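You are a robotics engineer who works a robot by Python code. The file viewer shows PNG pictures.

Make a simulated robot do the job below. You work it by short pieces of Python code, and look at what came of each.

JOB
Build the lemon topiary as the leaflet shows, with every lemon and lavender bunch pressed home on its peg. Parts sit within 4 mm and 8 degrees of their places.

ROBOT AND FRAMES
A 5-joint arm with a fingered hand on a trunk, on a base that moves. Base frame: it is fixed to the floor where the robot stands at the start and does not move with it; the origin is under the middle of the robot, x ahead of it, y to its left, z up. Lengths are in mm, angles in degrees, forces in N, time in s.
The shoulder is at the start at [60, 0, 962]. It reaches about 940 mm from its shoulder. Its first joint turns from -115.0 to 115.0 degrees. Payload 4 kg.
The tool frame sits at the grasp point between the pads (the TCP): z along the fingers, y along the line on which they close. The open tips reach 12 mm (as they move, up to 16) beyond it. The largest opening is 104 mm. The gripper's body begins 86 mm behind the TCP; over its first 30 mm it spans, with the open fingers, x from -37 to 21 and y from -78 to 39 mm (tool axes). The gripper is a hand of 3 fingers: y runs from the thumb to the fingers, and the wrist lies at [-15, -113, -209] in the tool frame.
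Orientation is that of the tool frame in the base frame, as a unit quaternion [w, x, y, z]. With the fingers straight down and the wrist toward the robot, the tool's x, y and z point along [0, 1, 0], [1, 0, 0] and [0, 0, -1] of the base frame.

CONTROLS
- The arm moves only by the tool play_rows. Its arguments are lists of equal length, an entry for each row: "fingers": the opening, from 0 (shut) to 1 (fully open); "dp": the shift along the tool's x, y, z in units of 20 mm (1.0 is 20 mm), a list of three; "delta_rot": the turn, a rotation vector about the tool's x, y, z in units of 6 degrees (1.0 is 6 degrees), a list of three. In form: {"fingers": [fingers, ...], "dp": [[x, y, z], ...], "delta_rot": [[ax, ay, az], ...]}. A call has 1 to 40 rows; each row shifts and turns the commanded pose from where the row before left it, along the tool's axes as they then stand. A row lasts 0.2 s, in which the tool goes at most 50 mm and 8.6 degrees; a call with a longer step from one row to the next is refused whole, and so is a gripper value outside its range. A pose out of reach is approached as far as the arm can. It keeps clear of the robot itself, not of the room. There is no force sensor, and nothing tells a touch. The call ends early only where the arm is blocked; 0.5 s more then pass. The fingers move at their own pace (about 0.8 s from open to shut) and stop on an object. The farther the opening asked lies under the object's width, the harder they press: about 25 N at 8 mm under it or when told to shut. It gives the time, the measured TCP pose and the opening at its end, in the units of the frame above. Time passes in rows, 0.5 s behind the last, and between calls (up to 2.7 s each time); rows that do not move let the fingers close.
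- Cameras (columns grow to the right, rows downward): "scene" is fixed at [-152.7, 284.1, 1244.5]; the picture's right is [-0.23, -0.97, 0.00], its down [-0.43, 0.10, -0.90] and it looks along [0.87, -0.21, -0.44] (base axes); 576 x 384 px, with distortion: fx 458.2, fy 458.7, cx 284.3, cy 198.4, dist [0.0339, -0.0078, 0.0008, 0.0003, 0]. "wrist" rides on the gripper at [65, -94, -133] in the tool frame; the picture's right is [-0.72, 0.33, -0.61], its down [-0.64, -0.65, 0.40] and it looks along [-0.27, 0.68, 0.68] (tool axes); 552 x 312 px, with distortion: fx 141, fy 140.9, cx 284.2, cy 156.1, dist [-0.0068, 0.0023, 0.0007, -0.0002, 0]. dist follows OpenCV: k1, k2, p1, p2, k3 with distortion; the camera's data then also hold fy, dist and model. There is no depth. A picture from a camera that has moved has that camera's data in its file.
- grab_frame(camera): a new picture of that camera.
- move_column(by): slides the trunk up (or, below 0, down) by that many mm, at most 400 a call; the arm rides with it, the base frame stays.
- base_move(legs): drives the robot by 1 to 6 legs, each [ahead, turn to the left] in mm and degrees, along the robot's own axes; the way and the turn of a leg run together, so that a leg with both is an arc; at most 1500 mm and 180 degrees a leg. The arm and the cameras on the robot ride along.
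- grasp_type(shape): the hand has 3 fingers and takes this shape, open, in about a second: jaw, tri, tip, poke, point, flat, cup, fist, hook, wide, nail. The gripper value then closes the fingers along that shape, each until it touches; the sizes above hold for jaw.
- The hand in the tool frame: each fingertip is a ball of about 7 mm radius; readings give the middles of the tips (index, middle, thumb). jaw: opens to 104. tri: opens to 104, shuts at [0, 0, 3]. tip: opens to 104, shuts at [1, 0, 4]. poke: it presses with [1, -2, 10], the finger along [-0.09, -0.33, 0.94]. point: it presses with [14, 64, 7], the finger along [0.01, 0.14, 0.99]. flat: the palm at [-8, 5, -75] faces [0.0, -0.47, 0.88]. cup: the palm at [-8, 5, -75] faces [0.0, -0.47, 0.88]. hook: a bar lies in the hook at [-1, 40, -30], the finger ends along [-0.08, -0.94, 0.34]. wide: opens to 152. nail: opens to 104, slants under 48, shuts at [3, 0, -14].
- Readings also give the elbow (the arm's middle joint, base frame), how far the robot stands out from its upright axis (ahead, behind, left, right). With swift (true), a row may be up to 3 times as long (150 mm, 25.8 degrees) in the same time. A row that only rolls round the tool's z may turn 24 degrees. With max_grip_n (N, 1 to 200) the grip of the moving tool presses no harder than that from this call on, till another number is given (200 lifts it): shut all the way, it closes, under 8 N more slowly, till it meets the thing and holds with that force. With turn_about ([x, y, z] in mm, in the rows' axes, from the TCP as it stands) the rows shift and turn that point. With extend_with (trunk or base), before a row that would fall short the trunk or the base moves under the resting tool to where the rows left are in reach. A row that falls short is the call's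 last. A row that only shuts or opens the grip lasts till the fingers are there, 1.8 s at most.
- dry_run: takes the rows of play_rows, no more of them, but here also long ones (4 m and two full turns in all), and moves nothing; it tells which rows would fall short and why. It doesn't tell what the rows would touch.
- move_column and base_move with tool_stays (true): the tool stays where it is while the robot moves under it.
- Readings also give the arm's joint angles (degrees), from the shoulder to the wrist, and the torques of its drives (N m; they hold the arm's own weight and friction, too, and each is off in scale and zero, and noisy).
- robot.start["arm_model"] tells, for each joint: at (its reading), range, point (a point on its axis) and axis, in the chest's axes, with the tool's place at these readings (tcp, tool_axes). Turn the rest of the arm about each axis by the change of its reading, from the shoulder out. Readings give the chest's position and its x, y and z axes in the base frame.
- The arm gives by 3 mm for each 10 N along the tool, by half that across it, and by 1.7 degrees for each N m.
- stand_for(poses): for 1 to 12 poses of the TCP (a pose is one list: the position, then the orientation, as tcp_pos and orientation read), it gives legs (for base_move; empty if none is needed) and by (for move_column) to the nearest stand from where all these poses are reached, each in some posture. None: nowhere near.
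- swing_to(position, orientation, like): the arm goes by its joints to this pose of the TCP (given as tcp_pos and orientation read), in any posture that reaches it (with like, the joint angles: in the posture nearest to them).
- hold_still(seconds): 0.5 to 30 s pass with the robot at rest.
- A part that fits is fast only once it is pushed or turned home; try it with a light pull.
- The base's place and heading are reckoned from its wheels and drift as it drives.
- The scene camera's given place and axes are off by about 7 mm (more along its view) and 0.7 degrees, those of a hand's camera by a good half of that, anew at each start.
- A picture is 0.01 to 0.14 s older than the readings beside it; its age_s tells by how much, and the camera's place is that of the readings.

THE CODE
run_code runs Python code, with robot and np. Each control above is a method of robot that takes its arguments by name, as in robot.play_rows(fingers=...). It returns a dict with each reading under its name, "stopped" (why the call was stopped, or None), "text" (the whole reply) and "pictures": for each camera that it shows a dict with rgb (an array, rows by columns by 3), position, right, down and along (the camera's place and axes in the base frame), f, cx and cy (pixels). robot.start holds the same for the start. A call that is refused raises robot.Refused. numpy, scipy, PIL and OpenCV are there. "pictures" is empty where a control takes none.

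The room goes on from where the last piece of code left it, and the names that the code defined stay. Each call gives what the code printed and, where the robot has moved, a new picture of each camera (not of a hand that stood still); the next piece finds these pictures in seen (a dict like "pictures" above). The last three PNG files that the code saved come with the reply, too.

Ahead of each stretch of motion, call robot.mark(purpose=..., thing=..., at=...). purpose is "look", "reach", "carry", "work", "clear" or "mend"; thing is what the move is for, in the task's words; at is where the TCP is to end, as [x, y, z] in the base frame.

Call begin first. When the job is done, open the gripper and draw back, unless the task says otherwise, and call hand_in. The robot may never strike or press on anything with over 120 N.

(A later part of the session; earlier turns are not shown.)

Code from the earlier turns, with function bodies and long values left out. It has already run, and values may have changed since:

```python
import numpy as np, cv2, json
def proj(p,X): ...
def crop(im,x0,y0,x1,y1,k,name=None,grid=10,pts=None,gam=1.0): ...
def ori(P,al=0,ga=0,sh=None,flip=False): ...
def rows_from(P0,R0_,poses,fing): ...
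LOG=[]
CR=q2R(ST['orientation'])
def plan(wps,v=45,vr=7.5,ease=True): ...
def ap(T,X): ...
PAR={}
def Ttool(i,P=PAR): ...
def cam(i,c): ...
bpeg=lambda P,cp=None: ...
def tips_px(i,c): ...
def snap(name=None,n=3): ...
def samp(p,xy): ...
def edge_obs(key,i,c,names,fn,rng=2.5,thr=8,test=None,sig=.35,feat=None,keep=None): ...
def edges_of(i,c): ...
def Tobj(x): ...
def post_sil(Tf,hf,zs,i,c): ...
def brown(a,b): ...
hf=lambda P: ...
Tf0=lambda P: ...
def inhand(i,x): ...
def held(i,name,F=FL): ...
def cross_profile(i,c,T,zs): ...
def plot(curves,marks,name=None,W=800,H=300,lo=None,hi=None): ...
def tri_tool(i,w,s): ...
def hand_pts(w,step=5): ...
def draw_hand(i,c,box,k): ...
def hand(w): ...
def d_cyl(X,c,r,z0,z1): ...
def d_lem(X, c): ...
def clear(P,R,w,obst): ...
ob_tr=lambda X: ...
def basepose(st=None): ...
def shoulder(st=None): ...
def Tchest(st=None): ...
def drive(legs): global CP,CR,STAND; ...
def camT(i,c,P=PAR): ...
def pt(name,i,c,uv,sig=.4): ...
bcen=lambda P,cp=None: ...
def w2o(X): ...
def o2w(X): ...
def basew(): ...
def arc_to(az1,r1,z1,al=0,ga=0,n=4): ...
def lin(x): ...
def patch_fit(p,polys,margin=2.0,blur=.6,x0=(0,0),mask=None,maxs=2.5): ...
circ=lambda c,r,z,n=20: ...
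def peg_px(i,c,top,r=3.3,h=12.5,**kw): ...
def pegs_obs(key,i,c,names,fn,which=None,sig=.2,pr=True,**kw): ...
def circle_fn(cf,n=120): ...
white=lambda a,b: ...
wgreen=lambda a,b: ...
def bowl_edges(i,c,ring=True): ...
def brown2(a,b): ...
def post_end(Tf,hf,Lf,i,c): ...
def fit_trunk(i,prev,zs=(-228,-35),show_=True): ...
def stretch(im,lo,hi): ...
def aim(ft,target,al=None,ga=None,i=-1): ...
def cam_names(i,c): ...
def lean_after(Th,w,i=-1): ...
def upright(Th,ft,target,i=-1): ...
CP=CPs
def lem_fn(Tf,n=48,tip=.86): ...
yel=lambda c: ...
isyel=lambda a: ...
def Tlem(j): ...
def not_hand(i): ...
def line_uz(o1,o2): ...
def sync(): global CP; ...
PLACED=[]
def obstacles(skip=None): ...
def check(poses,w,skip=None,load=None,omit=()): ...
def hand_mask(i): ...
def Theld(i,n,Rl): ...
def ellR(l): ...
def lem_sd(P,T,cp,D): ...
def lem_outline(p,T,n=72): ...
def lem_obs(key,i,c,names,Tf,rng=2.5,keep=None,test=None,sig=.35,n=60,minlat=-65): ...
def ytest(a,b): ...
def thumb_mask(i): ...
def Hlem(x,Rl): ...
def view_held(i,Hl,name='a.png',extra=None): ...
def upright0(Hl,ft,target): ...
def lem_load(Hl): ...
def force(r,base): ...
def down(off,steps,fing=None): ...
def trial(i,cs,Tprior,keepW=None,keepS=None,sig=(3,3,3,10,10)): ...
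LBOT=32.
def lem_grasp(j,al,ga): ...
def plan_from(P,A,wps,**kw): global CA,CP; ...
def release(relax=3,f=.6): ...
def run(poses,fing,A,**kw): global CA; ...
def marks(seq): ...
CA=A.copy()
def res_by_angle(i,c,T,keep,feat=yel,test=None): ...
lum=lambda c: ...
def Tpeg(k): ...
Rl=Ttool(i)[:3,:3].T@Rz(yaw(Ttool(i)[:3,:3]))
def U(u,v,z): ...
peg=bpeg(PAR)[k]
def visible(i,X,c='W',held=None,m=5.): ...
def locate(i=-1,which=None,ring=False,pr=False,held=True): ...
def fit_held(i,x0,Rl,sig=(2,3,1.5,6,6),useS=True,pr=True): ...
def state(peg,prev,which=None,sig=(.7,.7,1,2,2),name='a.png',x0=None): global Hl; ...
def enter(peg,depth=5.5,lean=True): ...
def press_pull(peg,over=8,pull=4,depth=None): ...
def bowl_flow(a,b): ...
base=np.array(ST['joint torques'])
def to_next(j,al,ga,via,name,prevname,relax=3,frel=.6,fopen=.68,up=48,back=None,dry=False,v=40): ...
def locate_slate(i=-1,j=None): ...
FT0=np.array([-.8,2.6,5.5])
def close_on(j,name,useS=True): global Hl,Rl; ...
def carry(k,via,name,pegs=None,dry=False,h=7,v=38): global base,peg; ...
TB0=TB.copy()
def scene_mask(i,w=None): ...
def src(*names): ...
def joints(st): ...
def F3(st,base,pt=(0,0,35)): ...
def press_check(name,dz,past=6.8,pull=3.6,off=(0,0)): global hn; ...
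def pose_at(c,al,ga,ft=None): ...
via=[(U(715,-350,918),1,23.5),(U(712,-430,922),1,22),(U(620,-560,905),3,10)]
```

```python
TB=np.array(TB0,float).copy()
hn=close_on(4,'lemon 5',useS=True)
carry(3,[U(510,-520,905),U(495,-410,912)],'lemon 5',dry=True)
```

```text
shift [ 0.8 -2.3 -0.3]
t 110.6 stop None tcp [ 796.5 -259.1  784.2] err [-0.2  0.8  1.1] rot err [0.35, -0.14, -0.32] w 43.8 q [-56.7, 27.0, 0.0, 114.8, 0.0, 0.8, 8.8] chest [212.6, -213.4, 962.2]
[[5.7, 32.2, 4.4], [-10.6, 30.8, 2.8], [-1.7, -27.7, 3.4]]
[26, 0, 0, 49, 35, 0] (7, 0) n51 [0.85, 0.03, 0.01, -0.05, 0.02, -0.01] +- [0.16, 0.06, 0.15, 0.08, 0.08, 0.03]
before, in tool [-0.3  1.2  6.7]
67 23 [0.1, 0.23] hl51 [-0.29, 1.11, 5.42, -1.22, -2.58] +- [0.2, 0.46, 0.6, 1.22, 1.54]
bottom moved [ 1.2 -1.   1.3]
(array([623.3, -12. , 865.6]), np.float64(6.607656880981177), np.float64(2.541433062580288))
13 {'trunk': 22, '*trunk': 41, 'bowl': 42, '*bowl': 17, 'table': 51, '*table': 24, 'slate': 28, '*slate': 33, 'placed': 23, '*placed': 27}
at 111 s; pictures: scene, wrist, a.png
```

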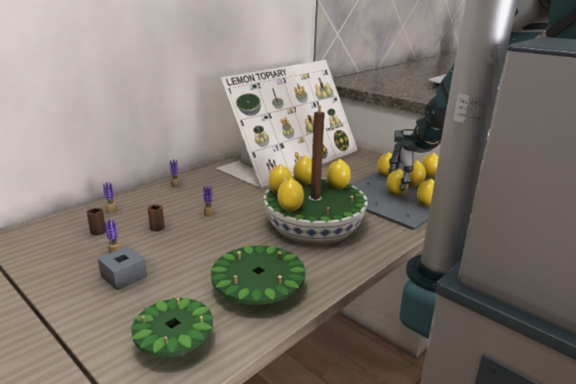

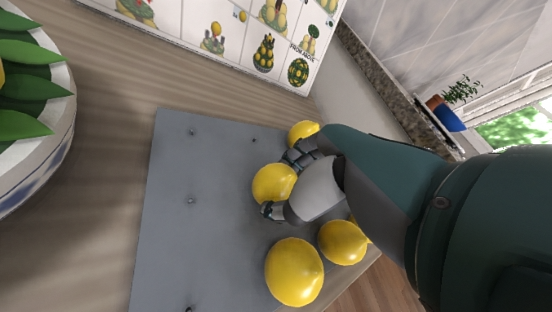

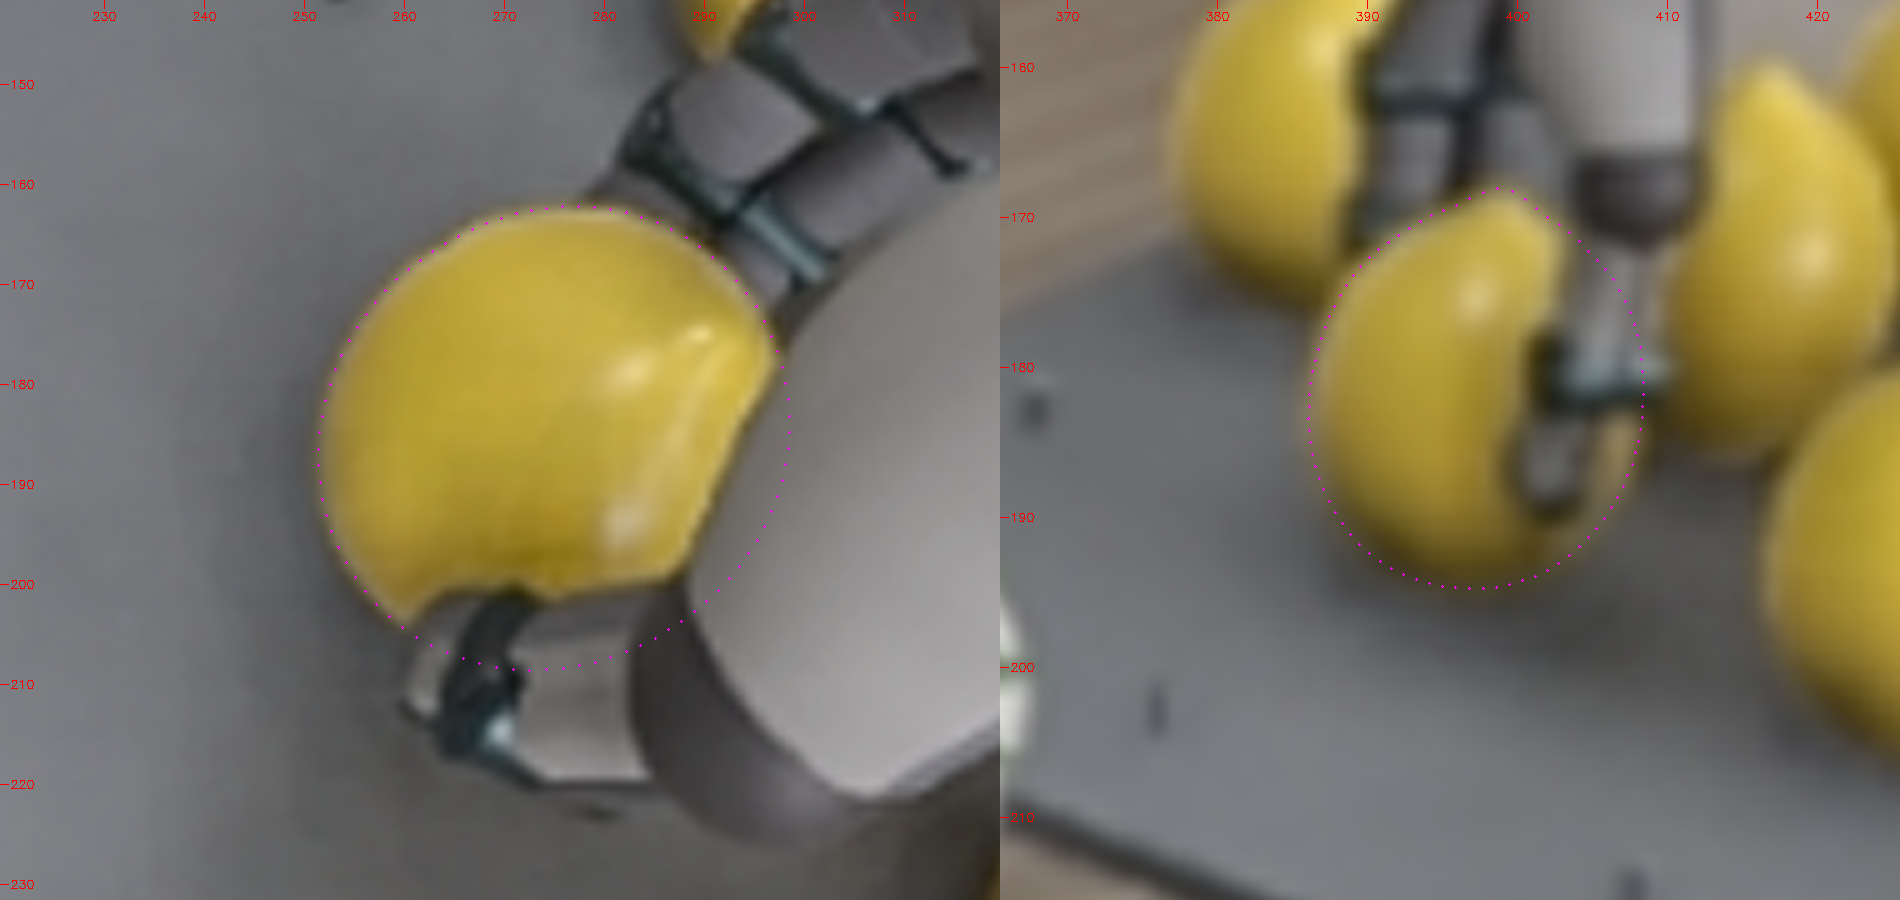

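```python
x=PAR[hn].copy(); x[3:]*=.5; Hl=Hlem(x,Rl)
free=[4]
carry(3,[U(515,-530,905),U(500,-410,910)],'lemon 5'); hn=state(peg,hn,free)
```

```text
(array([623.2, -12. , 865.6]), np.float64(5.9991686889902915), np.float64(1.2503613197486012))
13 {'trunk': 23, '*trunk': 40, 'bowl': 43, '*bowl': 17, 'table': 50, '*table': 24, 'slate': 28, '*slate': 33, 'placed': 23, '*placed': 27}
t 113.7 stop None tcp [623.8 -10.4 864. ] err [ 0.6  1.6 -1.6] rot err [0.22, -0.08, -0.36] w 45.6 q [-89.2, 5.0, 0.0, 130.1, 0.0, 8.6, 10.5] chest [212.6, -213.3, 962.2]
[[5.7, 32.2, 4.4], [-11.0, 31.1, 2.8], [-0.2, -28.9, 3.3]]
(16, 0) [] [0, 1, 3] [0, 49, 0, 40] n52 [0.47, 0.68, -0.45, -0.1, -0.14, -0.05] +- [0.16, 0.21, 0.19, 0.09, 0.06, 0.06]
69 26 [0.12, 0.23] hl52 [0.34, 1.44, 6.42, -0.13, -0.61] +- [0.14, 0.29, 0.4, 1.03, 1.09]
hole - peg [1.5 2.7 4.6] lean [ 0.7 -0.4] force (np.float64(0.0), np.float64(0.0))
at 114 s; pictures: scene, wrist, a.png
```

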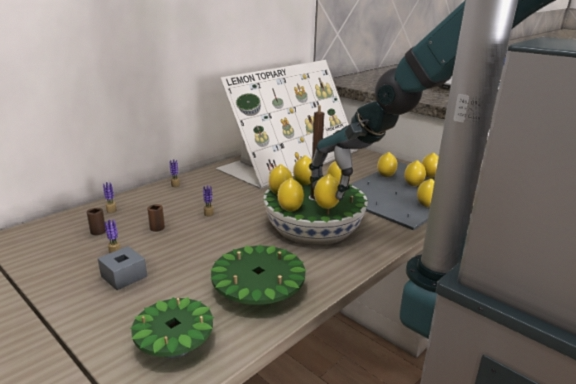

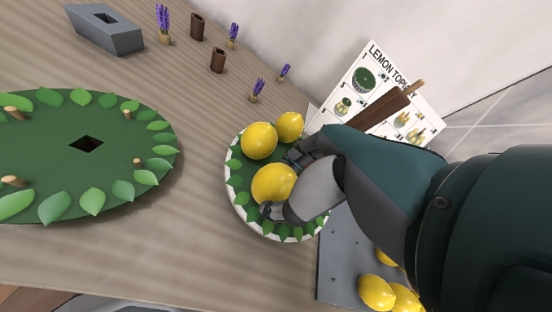

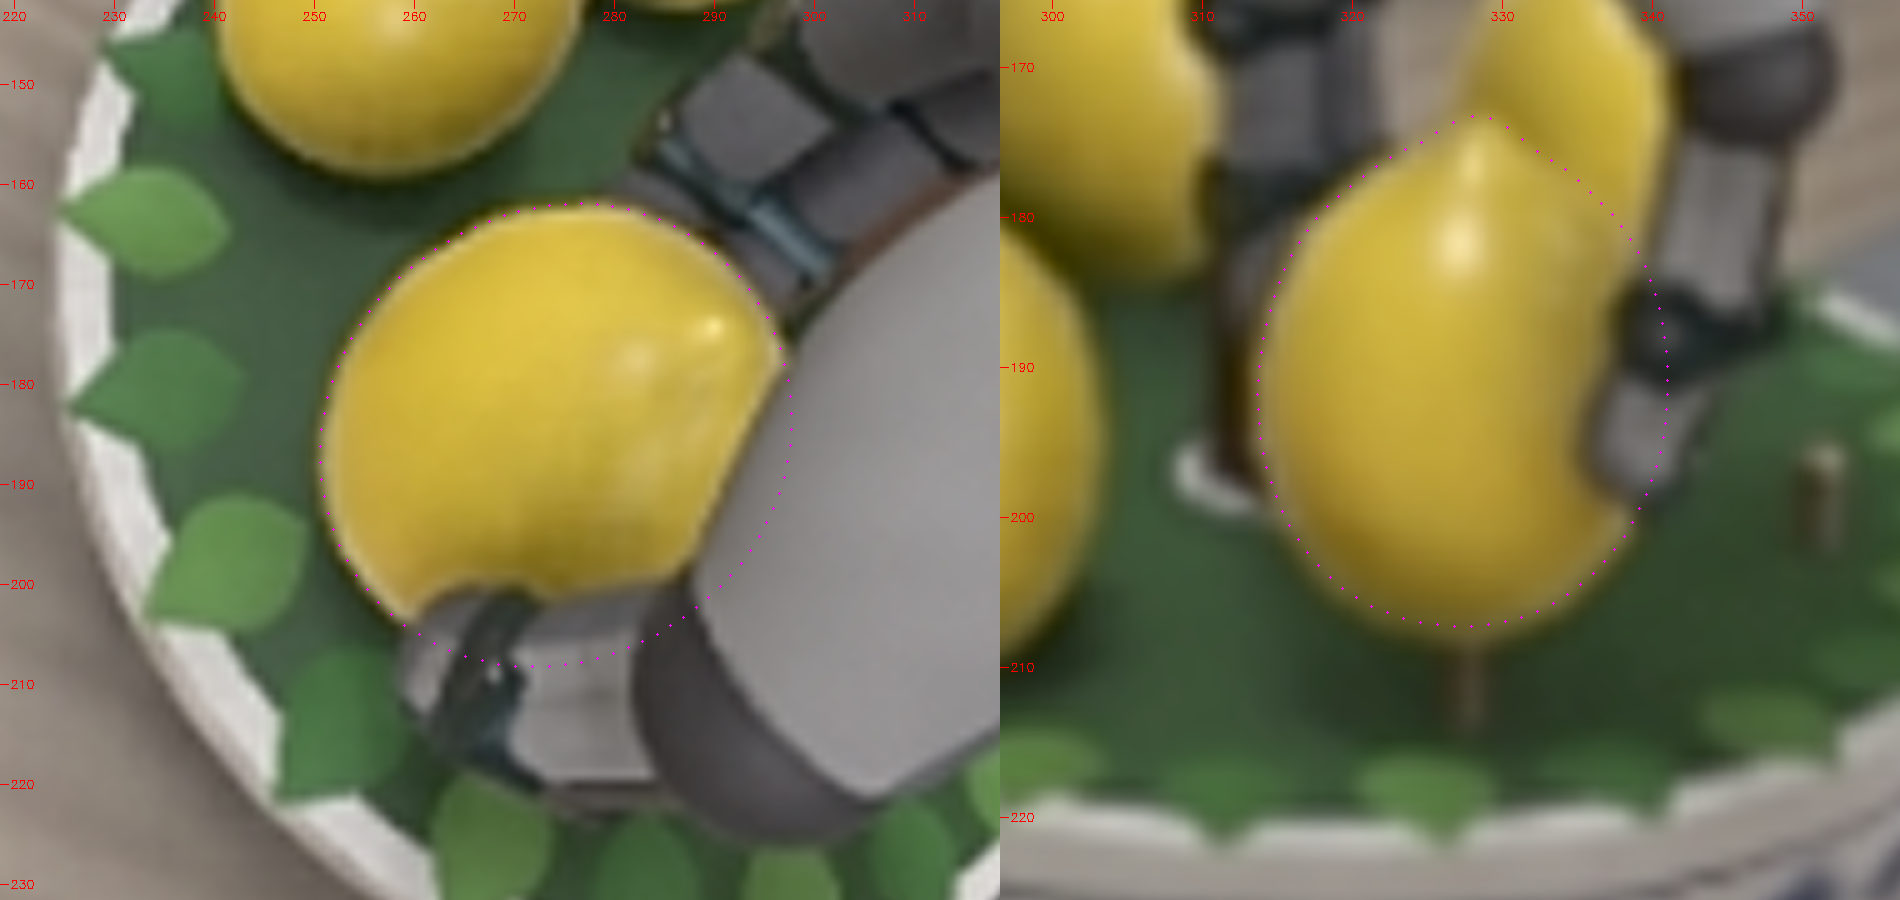

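```python
i=len(LOG)-1; p=cam(i,'S'); T=Ttool(i)@Hl
pts=np.vstack([proj(p,np.array([peg,peg-[0,0,12.5],bpeg(PAR)[4],bpeg(PAR)[4]-[0,0,12.5],ap(T,[0,0,-LBOT]),ap(T,[0,0,37])])),lem_outline(p,T,60)[0]]); print(pts[:6])
crop(p,305,165,360,222,18,'a.png',pts=pts,gam=.7)
```

```text
[[327.8 207.7]
 [327.5 213.2]
 [351.4 196. ]
 [350.9 201.3]
 [326.5 205.4]
 [328.4 173.5]]
at 114 s; pictures: a.png
```

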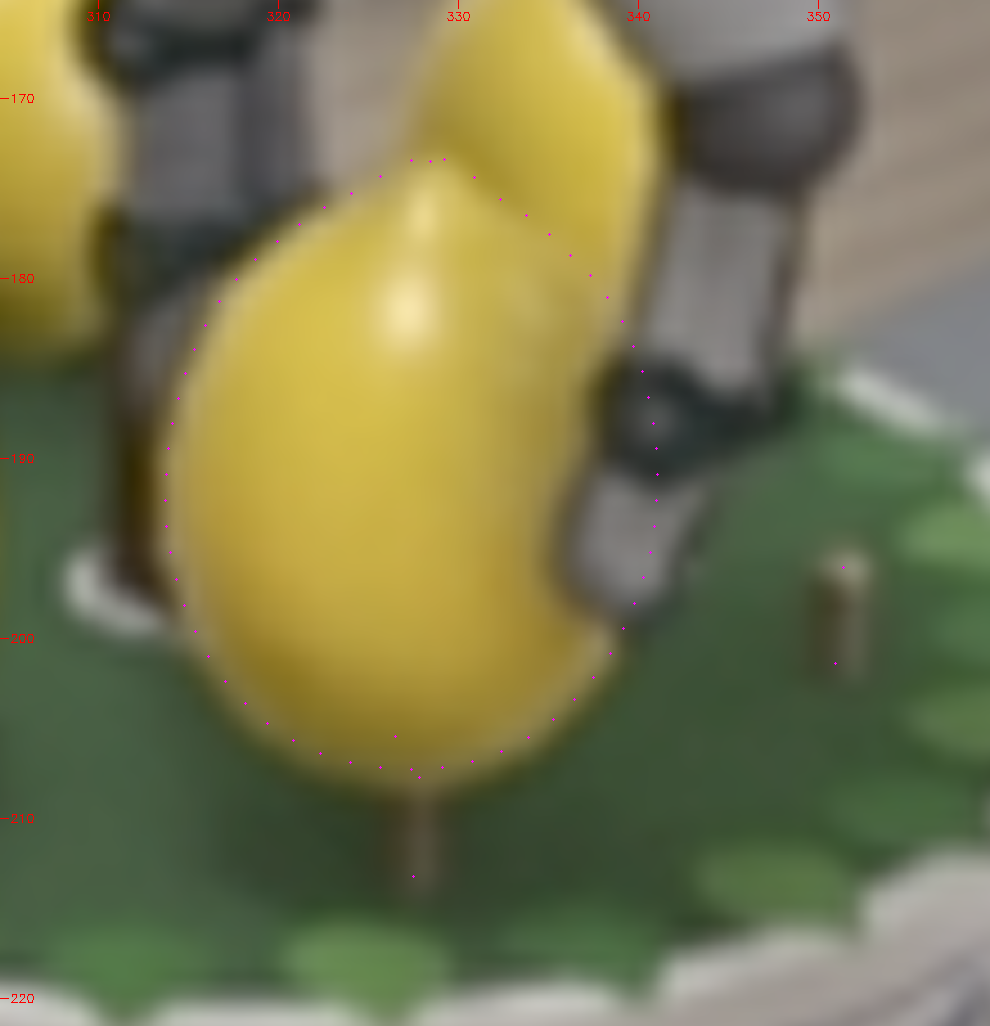

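```python
robot.mark(purpose='work',thing='lemon 5 onto its bowl peg',at=(CP+[-1.2,-2.2,-24]).tolist())
r=enter(peg+[.3,.4,0],depth=5.5,lean=False); snap('lemon 5 entered'); hn=state(peg,hn,free); print(F3(r,base))
```

```text
shift [-1.2 -2.2 -0.6] [0. 0.]
t 114.9 stop None tcp [622.2 -13.2 854.5] err [ 0.3  1.  -1. ] rot err [0.22, -0.09, -0.03] w 45.6 q [-89.0, 5.5, 0.0, 131.4, 0.0, 6.6, 10.4] chest [212.8, -213.3, 962.2]
(16, 0) [] [0, 3] [0, 42, 0, 41] n53 [0.54, 0.17, -1.0, -0.1, -0.05, 0.02] +- [0.17, 0.23, 0.21, 0.09, 0.08, 0.08]
69 26 [0.11, 0.19] hl53 [0.07, 2.0, 6.94, -1.03, 0.02] +- [0.14, 0.29, 0.4, 1.02, 1.09]
hole - peg [-0.3 -0.8 -4.3] lean [0.8 0.7] force (np.float64(4.5), np.float64(2.3))
(array([1.5, 1.1, 0.3]), array([-0.1, -0.2,  0.1, -0. , -0. ]))
at 115 s; pictures: scene, wrist, a.png
```

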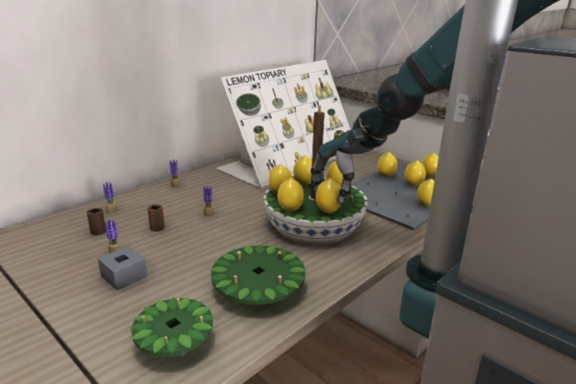

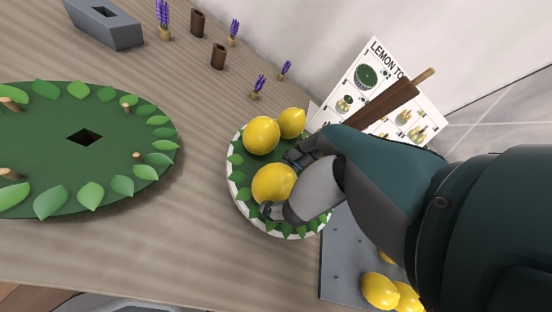

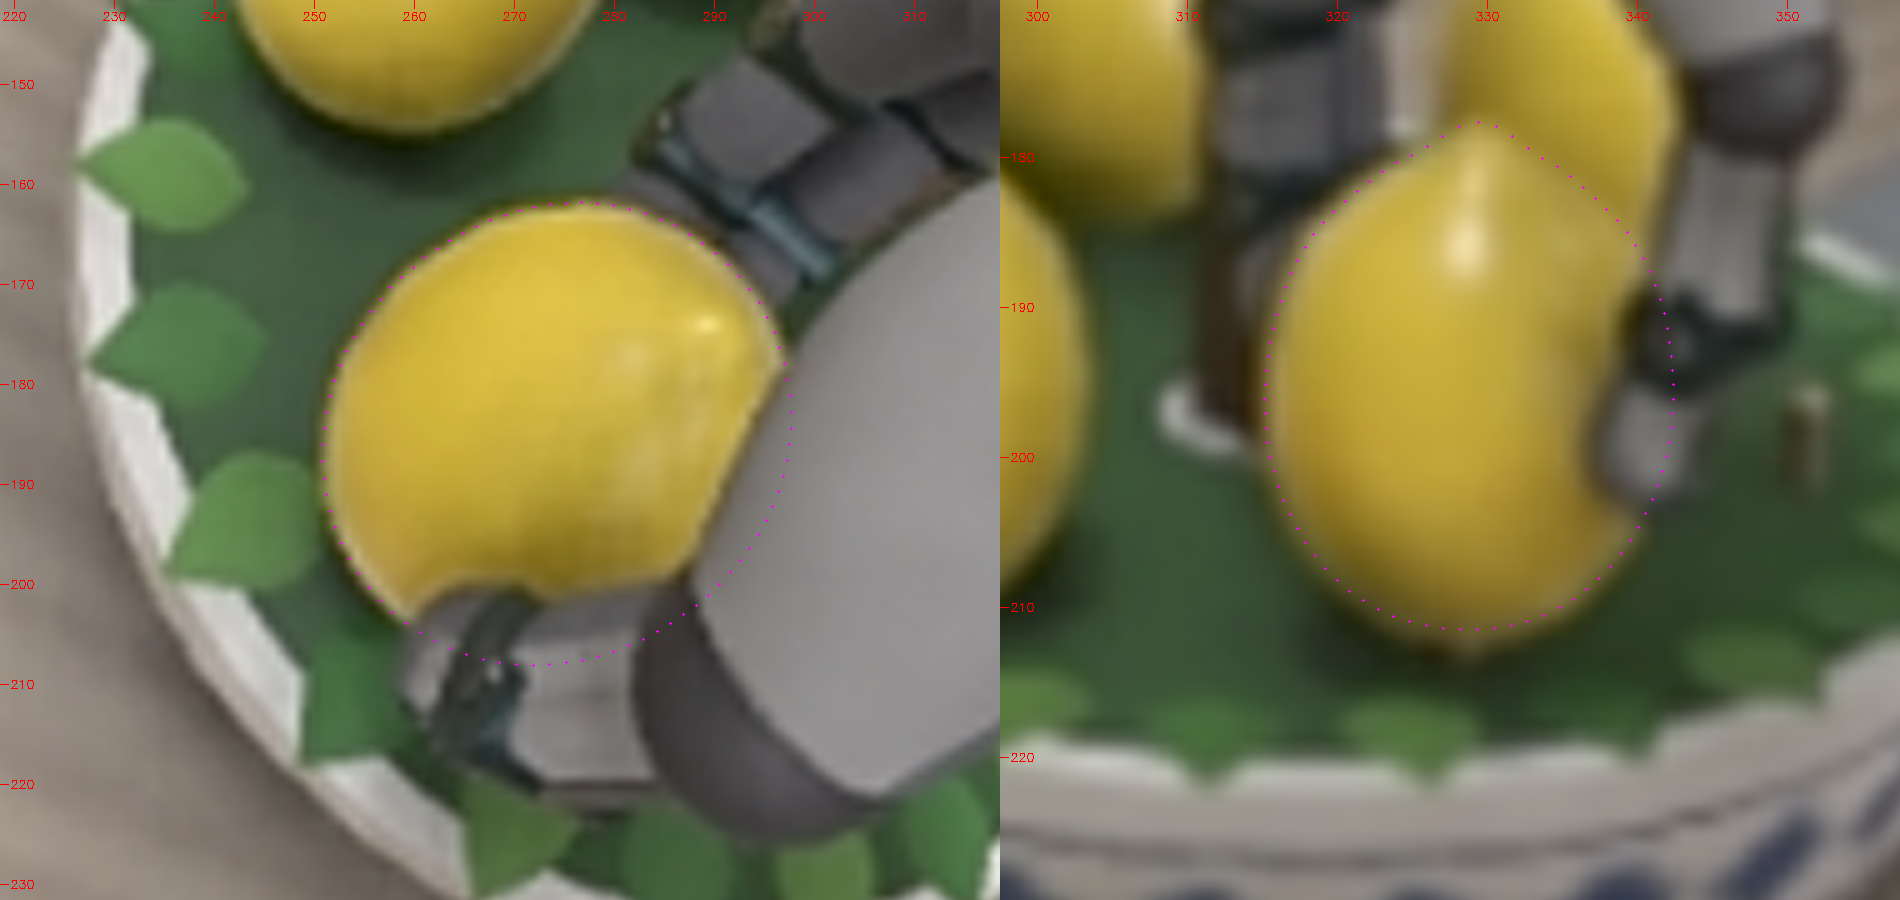

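```python
press_check('lemon 5',8.2,past=6.2,pull=2.8)
```

```text
t 116.3 stop None tcp [622.3 -13.6 845.5] err [0.4 0.6 4.4] rot err [0.5, -0.69, -0.24] w 45.9 q [-89.0, 6.7, 0.0, 132.1, 0.0, 4.3, 10.4] chest [210.6, -214.6, 962.5]
(19, 0) [] [0, 3] [0, 41, 0, 41] n54 [0.88, 0.56, -0.02, -0.08, -0.08, -0.04] +- [0.16, 0.22, 0.2, 0.09, 0.07, 0.08]
69 25 [0.11, 0.14] hl54 [0.22, 2.53, 6.06, -1.45, 0.06] +- [0.14, 0.3, 0.4, 1.03, 1.06]
hole - peg [  0.3  -0.5 -13. ] lean [0.2 0.8] force (np.float64(23.8), np.float64(19.6))
give 5.4 F [ 6.3  2.7 10. ]
t 117.1 stop None tcp [621.9 -14.1 845.3] err [-0.   0.1 -4.4] rot err [0.31, -0.15, -0.2] w 45.4 q [-89.0, 6.4, 0.0, 131.8, 0.0, 5.3, 10.3] chest [212.0, -214.2, 961.7]
(19, 0) [] [0, 3] [0, 43, 0, 42] n55 [0.81, -0.01, -0.92, -0.12, -0.09, -0.01] +- [0.16, 0.22, 0.2, 0.09, 0.07, 0.08]
69 26 [0.1, 0.18] hl55 [0.32, 2.35, 6.97, -1.76, 0.15] +- [0.14, 0.3, 0.4, 1.04, 1.05]
hole - peg [  0.1  -0.9 -12.6] lean [0.6 1.4] force (np.float64(5.6), np.float64(0.3))
give -3.4 F [ 2.5  3.7 -3.8]
at 117 s; pictures: scene, wrist, a.png
```

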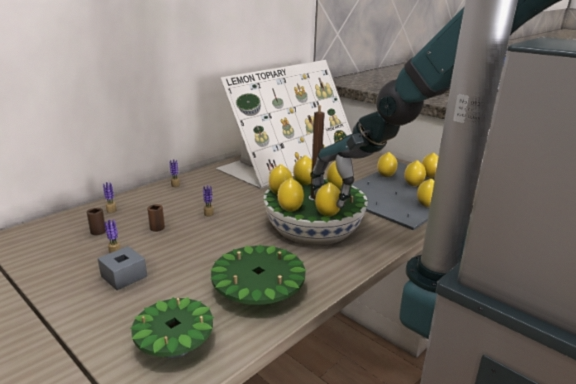

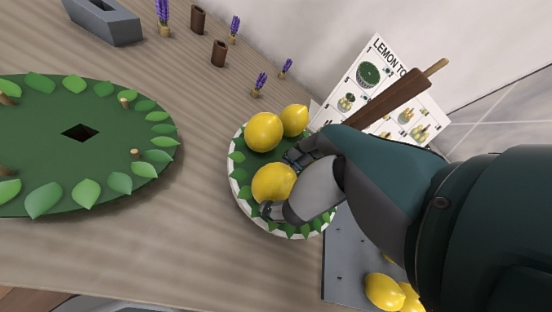

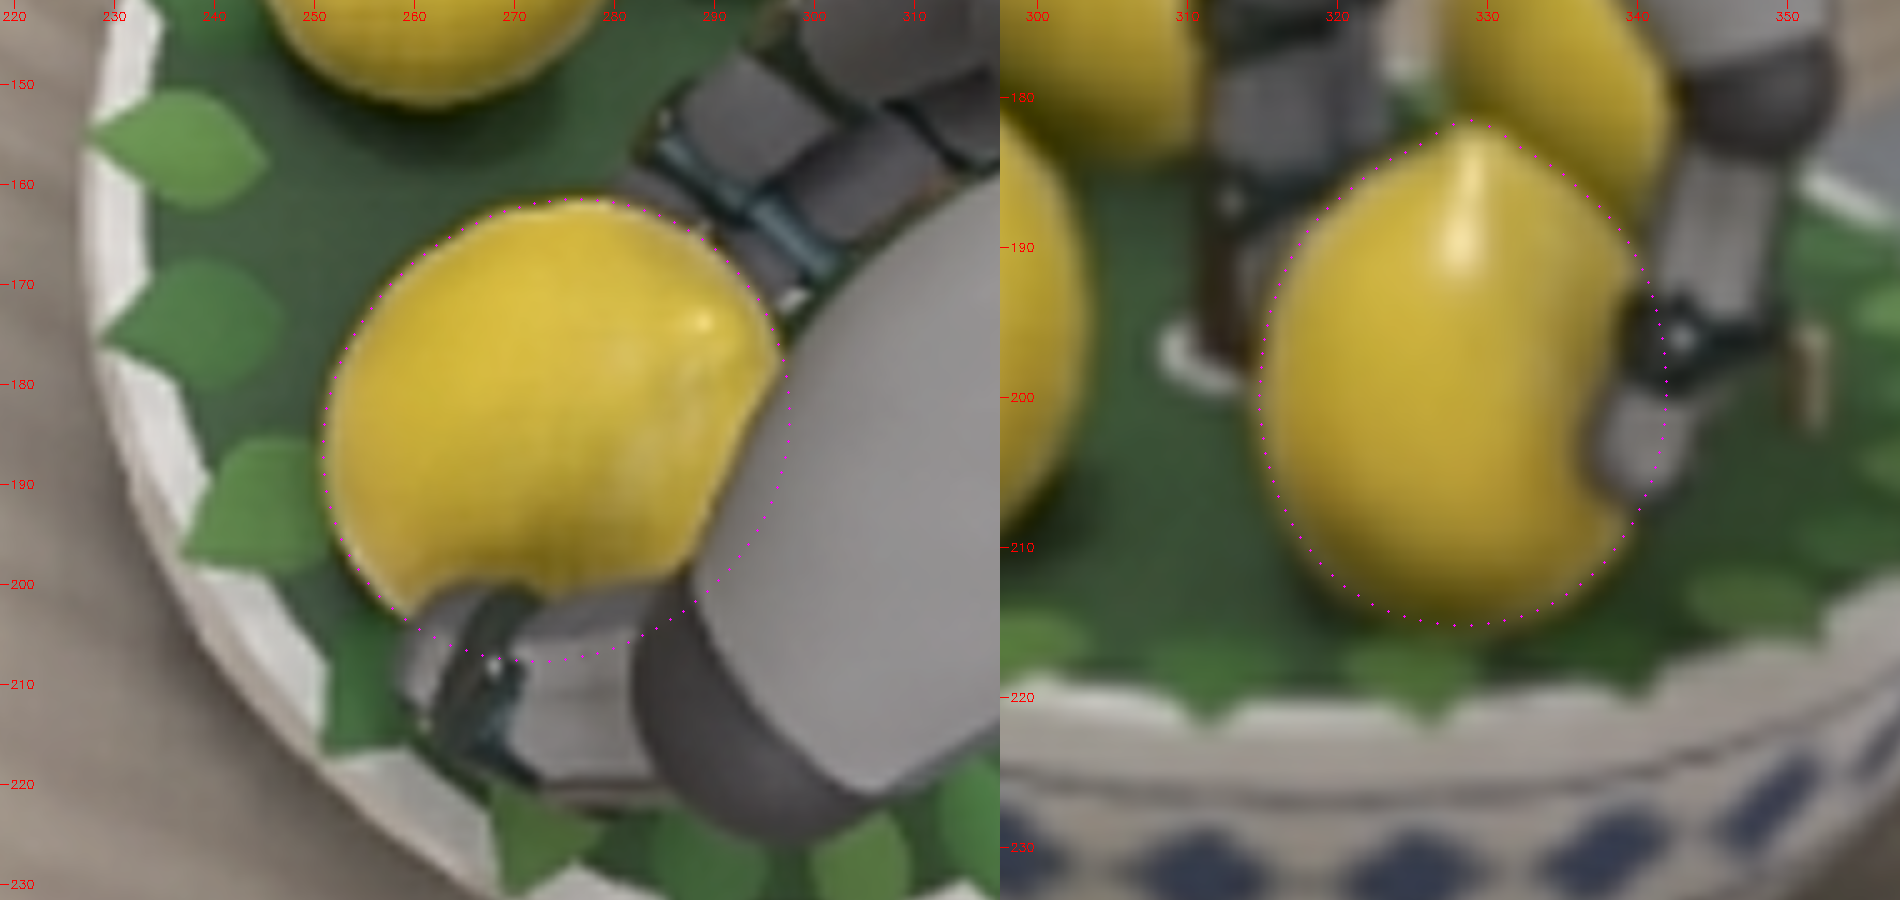

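```python
PLACED.append(Tpeg(3)(PAR)[:3,3])
via=[(U(498,-410,908),3,1),(U(470,-550,895),-4,0)]
G=to_next(8,-6,0,via,'lemon 6','lemon 5',relax=3.5,frel=.62,fopen=.68,dry=True)
d=robot.dry_run(**rows_from(CP,CR,plan([(CP+[0,0,48],*CA)]+via+[(G+[0,0,60],-6,0),(G,-6,0)])[0],[.4]*len(plan([(CP+[0,0,48],*CA)]+via+[(G+[0,0,60],-6,0),(G,-6,0)])[0]))); print(d['text'][:300])
```

```text
13 leave {'trunk': 18, 'bowl': 42, 'placed': 7} go {'trunk': 50, 'table': 33, 'slate': 5, 'placed': 47}
every row is in reach
fingertips at the last pose, as now bent (base frame): [[753.0, -295.0, 778.0], [752.0, -312.0, 781.0], [693.0, -303.0, 779.0]]
at 117 s; pictures: scene, wrist
```

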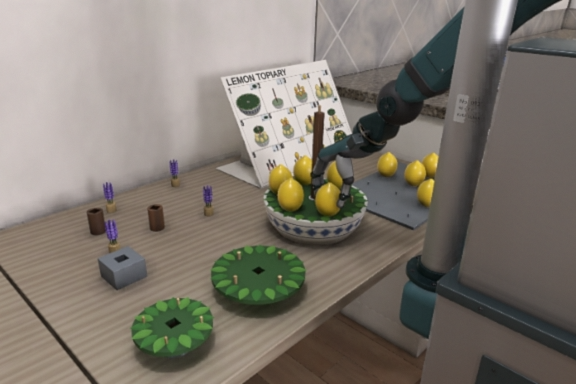

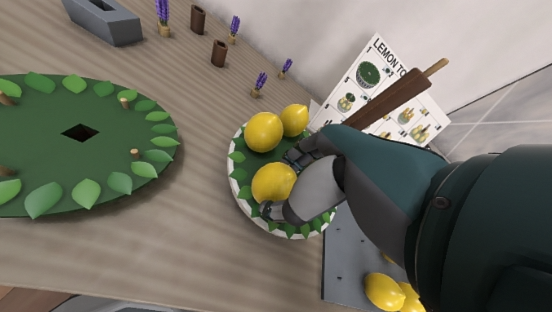

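```python
to_next(8,-6,0,via,'lemon 6','lemon 5',relax=3.5,frel=.62,fopen=.68)
```

```text
13 leave {'trunk': 18, 'bowl': 42, 'placed': 7} go {'trunk': 50, 'table': 33, 'slate': 5, 'placed': 47}
t 121.5 stop None tcp [ 720.8 -301.9  781.4] err [-2.  -0.6 -1.9] rot err [0.0, -0.2, -0.1] w 70.6 q [-52.7, 18.8, 0.0, 129.1, 0.0, -5.4, -9.9] chest [211.9, -214.6, 961.9]
[49, 4, 0, 72, 0, 5] (0, 0) n56 [1.21, -0.66, -0.45, 0.09, 0.03, 0.13] +- [0.09, 0.14, 0.21, 0.07, 0.1, 0.05]
lemon in tool [-1.2  5.3  4. ]
at 122 s; pictures: scene, wrist, a.png
```

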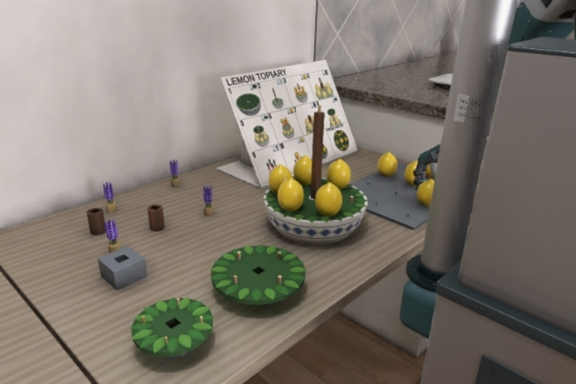

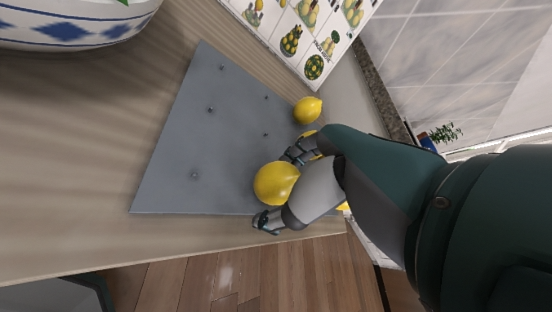

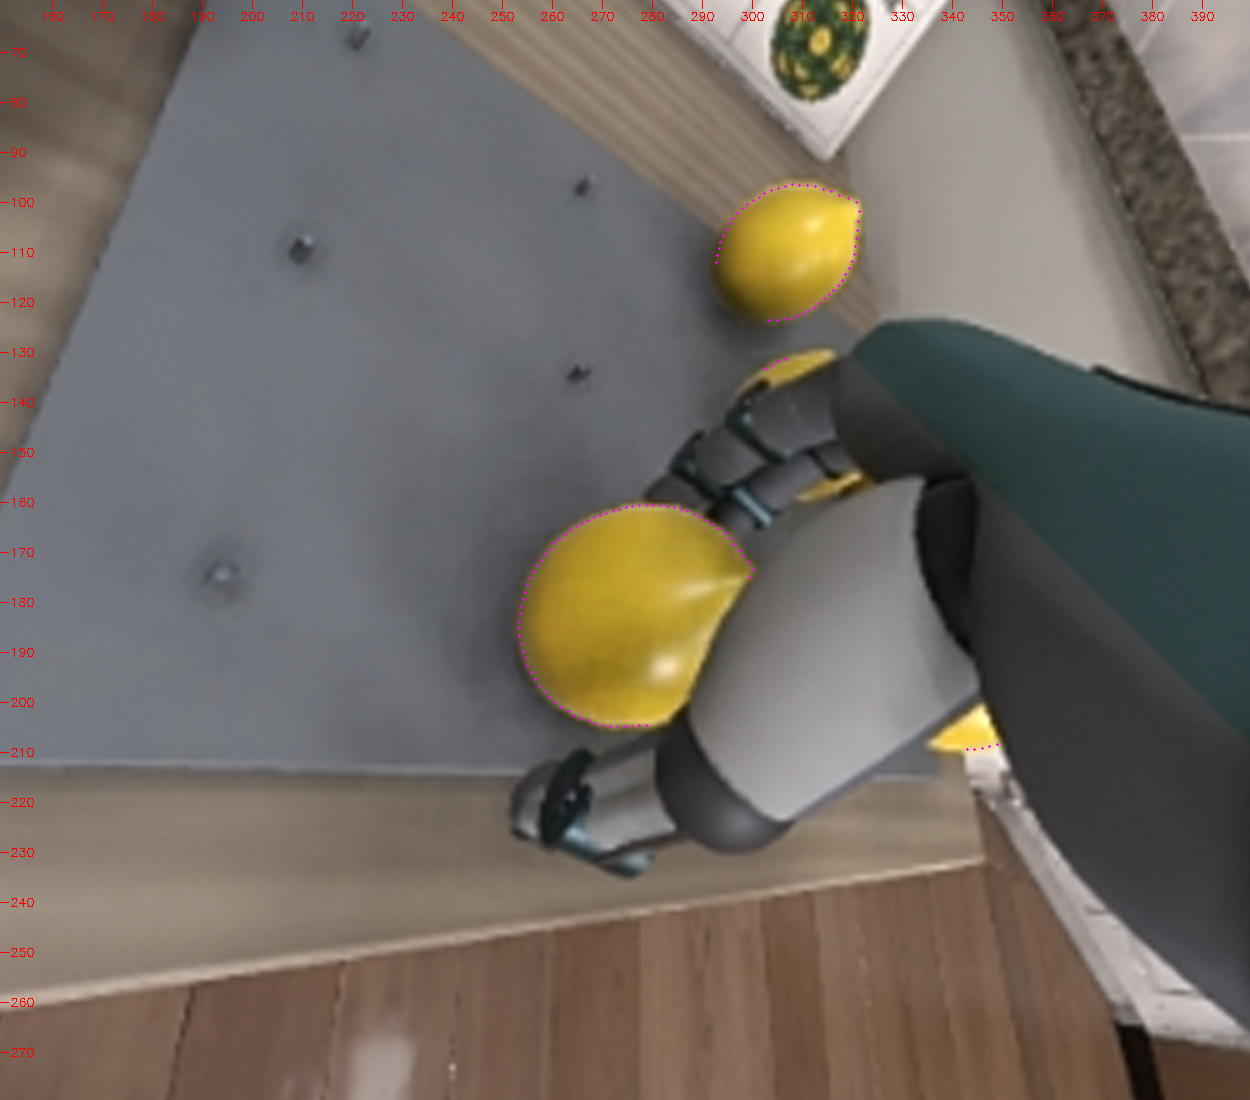

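```python
hn=close_on(8,'lemon 6',useS=False)
carry(4,[U(475,-540,895),U(505,-450,908)],'lemon 6',dry=True)
```

```text
shift [ 2.7 -0.3  0.5]
t 123.0 stop None tcp [ 722.3 -302.3  782.7] err [-3.2 -0.8 -1.1] rot err [0.0, -0.2, -0.14] w 44.0 q [-52.7, 18.8, 0.0, 128.6, 0.0, -4.9, -9.9] chest [211.8, -214.5, 961.9]
[[5.7, 32.2, 4.8], [-10.8, 29.9, 3.3], [0.0, -29.3, 2.6]]
[47, 7, 0, 0, 9] (0, 0) n57 [0.76, -0.5, -0.46, -0.03, 0.0, -0.05] +- [0.32, 0.38, 0.36, 0.09, 0.1, 0.09]
before, in tool [0.  3.2 5.1]
69 0 [0.1] hl57 [-0.26, 2.72, 4.89, 0.02, -1.2] +- [0.24, 0.6, 0.81, 1.26, 1.49]
bottom moved [ 0.2 -0.2  0.3]
(array([661.7, -79. , 865. ]), np.float64(-5.979724360667427), np.float64(1.1015184053791147))
10 {'trunk': 25, '*trunk': 42, 'bowl': 43, '*bowl': 17, 'table': 53, '*table': 26, 'slate': 35, '*slate': 33, 'placed': 19, '*placed': 27}
at 123 s; pictures: scene, wrist, a.png
```

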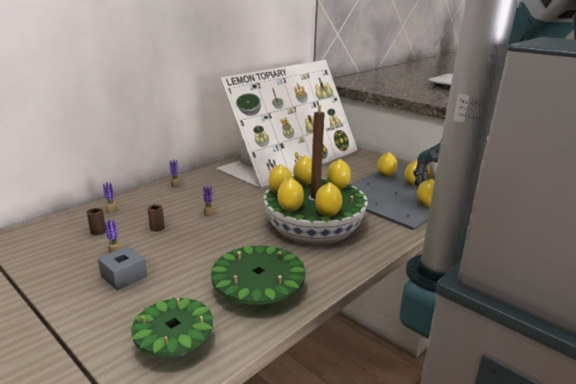

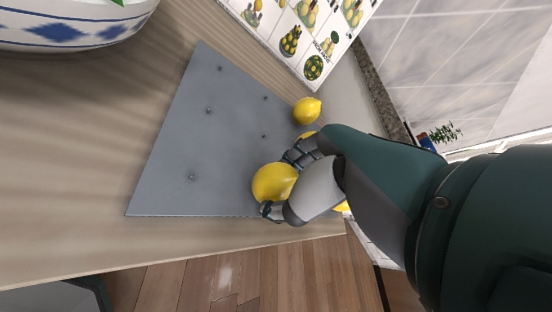

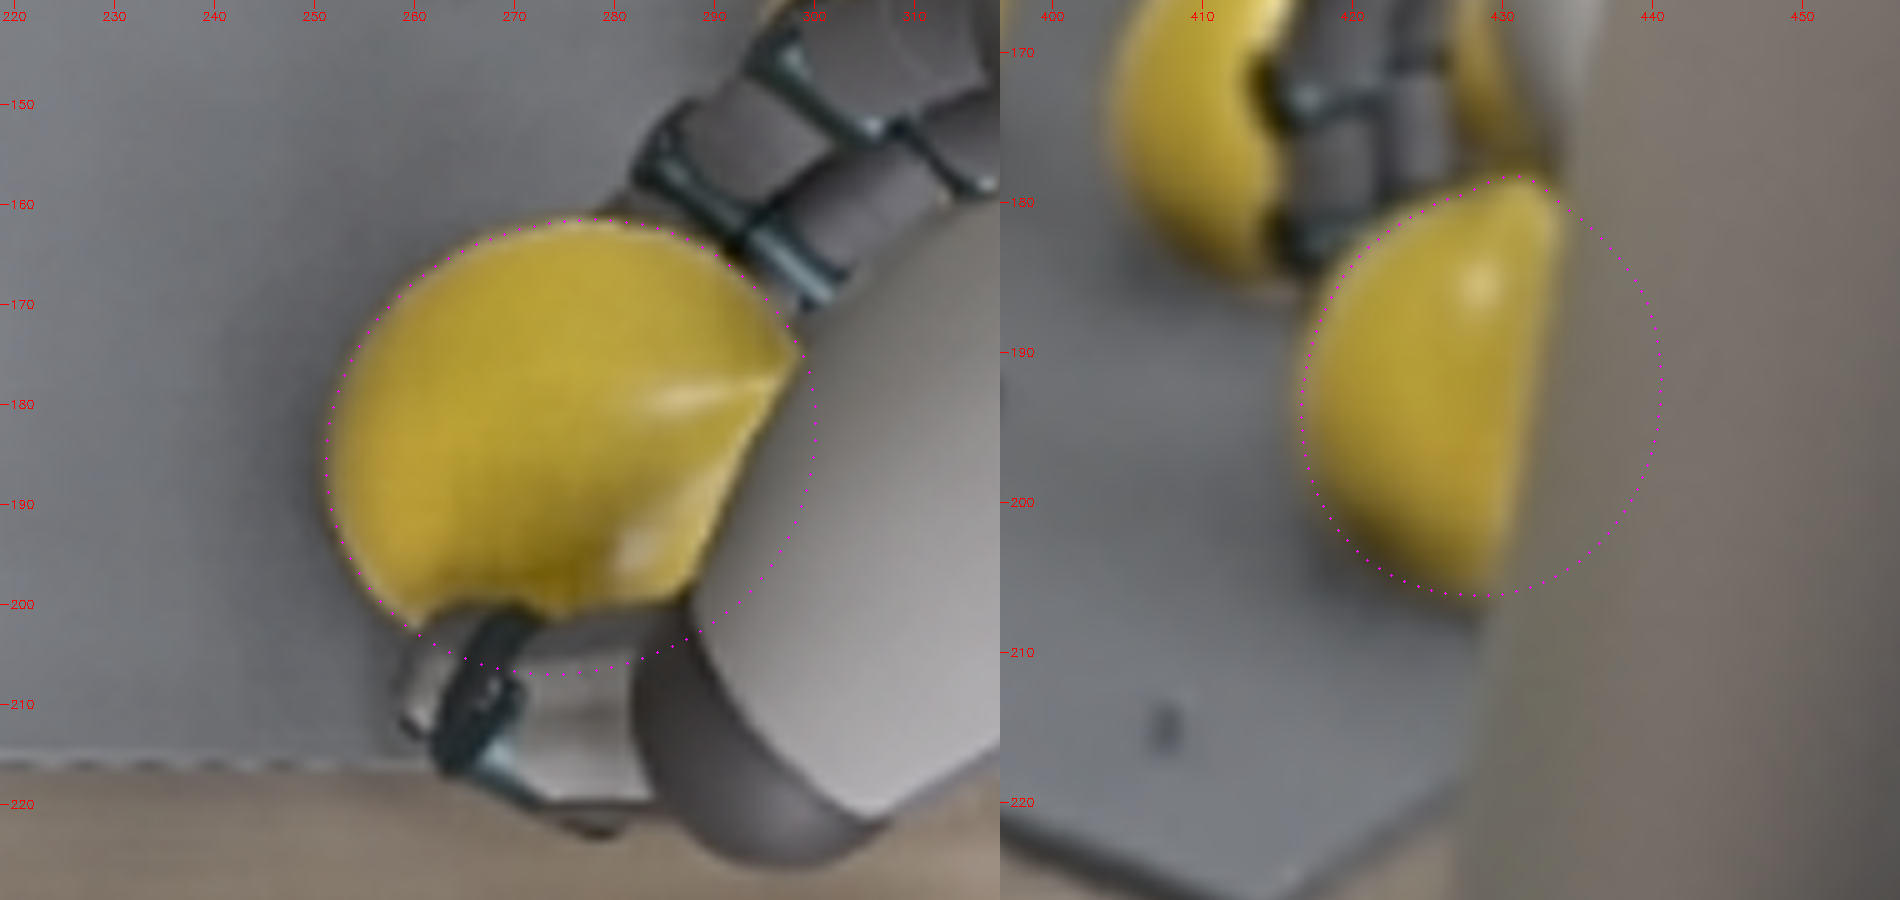

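```python
x=PAR[hn].copy(); x[3:]*=.5; Hl=Hlem(x,Rl)
free=[]
carry(4,[U(475,-540,892),U(505,-450,905)],'lemon 6'); hn=state(peg,hn,free)
def scene_check(name='b.png'):
    i=len(LOG)-1; p=cam(i,'S'); T=Ttool(i)@Hl
    pts=np.vstack([proj(p,np.array([peg,peg-[0,0,12.5],ap(T,[0,0,-LBOT]),ap(T,[0,0,37])])),lem_outline(p,T,60)[0]]); print(pts[:4].tolist()); q=pts[0].astype(int)
    crop(p,q[0]-25,q[1]-40,q[0]+25,q[1]+12,16,name,pts=pts,gam=.7)
scene_check()
```

```text
(array([661.7, -79. , 865. ]), np.float64(-5.971045463299251), np.float64(0.5008097885550684))
10 {'trunk': 25, '*trunk': 42, 'bowl': 43, '*bowl': 17, 'table': 53, '*table': 26, 'slate': 35, '*slate': 33, 'placed': 19, '*placed': 27}
t 125.5 stop None tcp [660.8 -80.8 863.7] err [-0.9 -1.8 -1.3] rot err [0.11, -0.19, -0.45] w 45.2 q [-80.8, 5.0, 0.0, 129.9, 0.0, 8.0, -9.9] chest [211.8, -214.5, 961.9]
[[5.9, 30.7, 3.8], [-11.4, 28.5, 3.0], [-0.5, -29.4, 3.3]]
(15, 0) [] [3] [0, 48, 10, 42, 60] n58 [0.59, -0.29, 0.38, -0.14, -0.15, 0.02] +- [0.1, 0.19, 0.25, 0.08, 0.08, 0.06]
66 15 [0.1, 0.19] hl58 [-0.11, 1.39, 5.23, 3.11, -0.31] +- [0.16, 0.3, 0.38, 1.13, 0.84]
hole - peg [-2.7 -0.7  5.3] lean [ 1.5 -2.6] force (np.float64(0.0), np.float64(0.0))
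[[351.38842710824844, 196.04799087645625], [350.9372811959278, 201.3409865633457], [352.3792214216079, 194.3152201854797], [356.1333546182871, 163.4018875736156]]
at 125 s; pictures: scene, wrist, a.png, b.png
```

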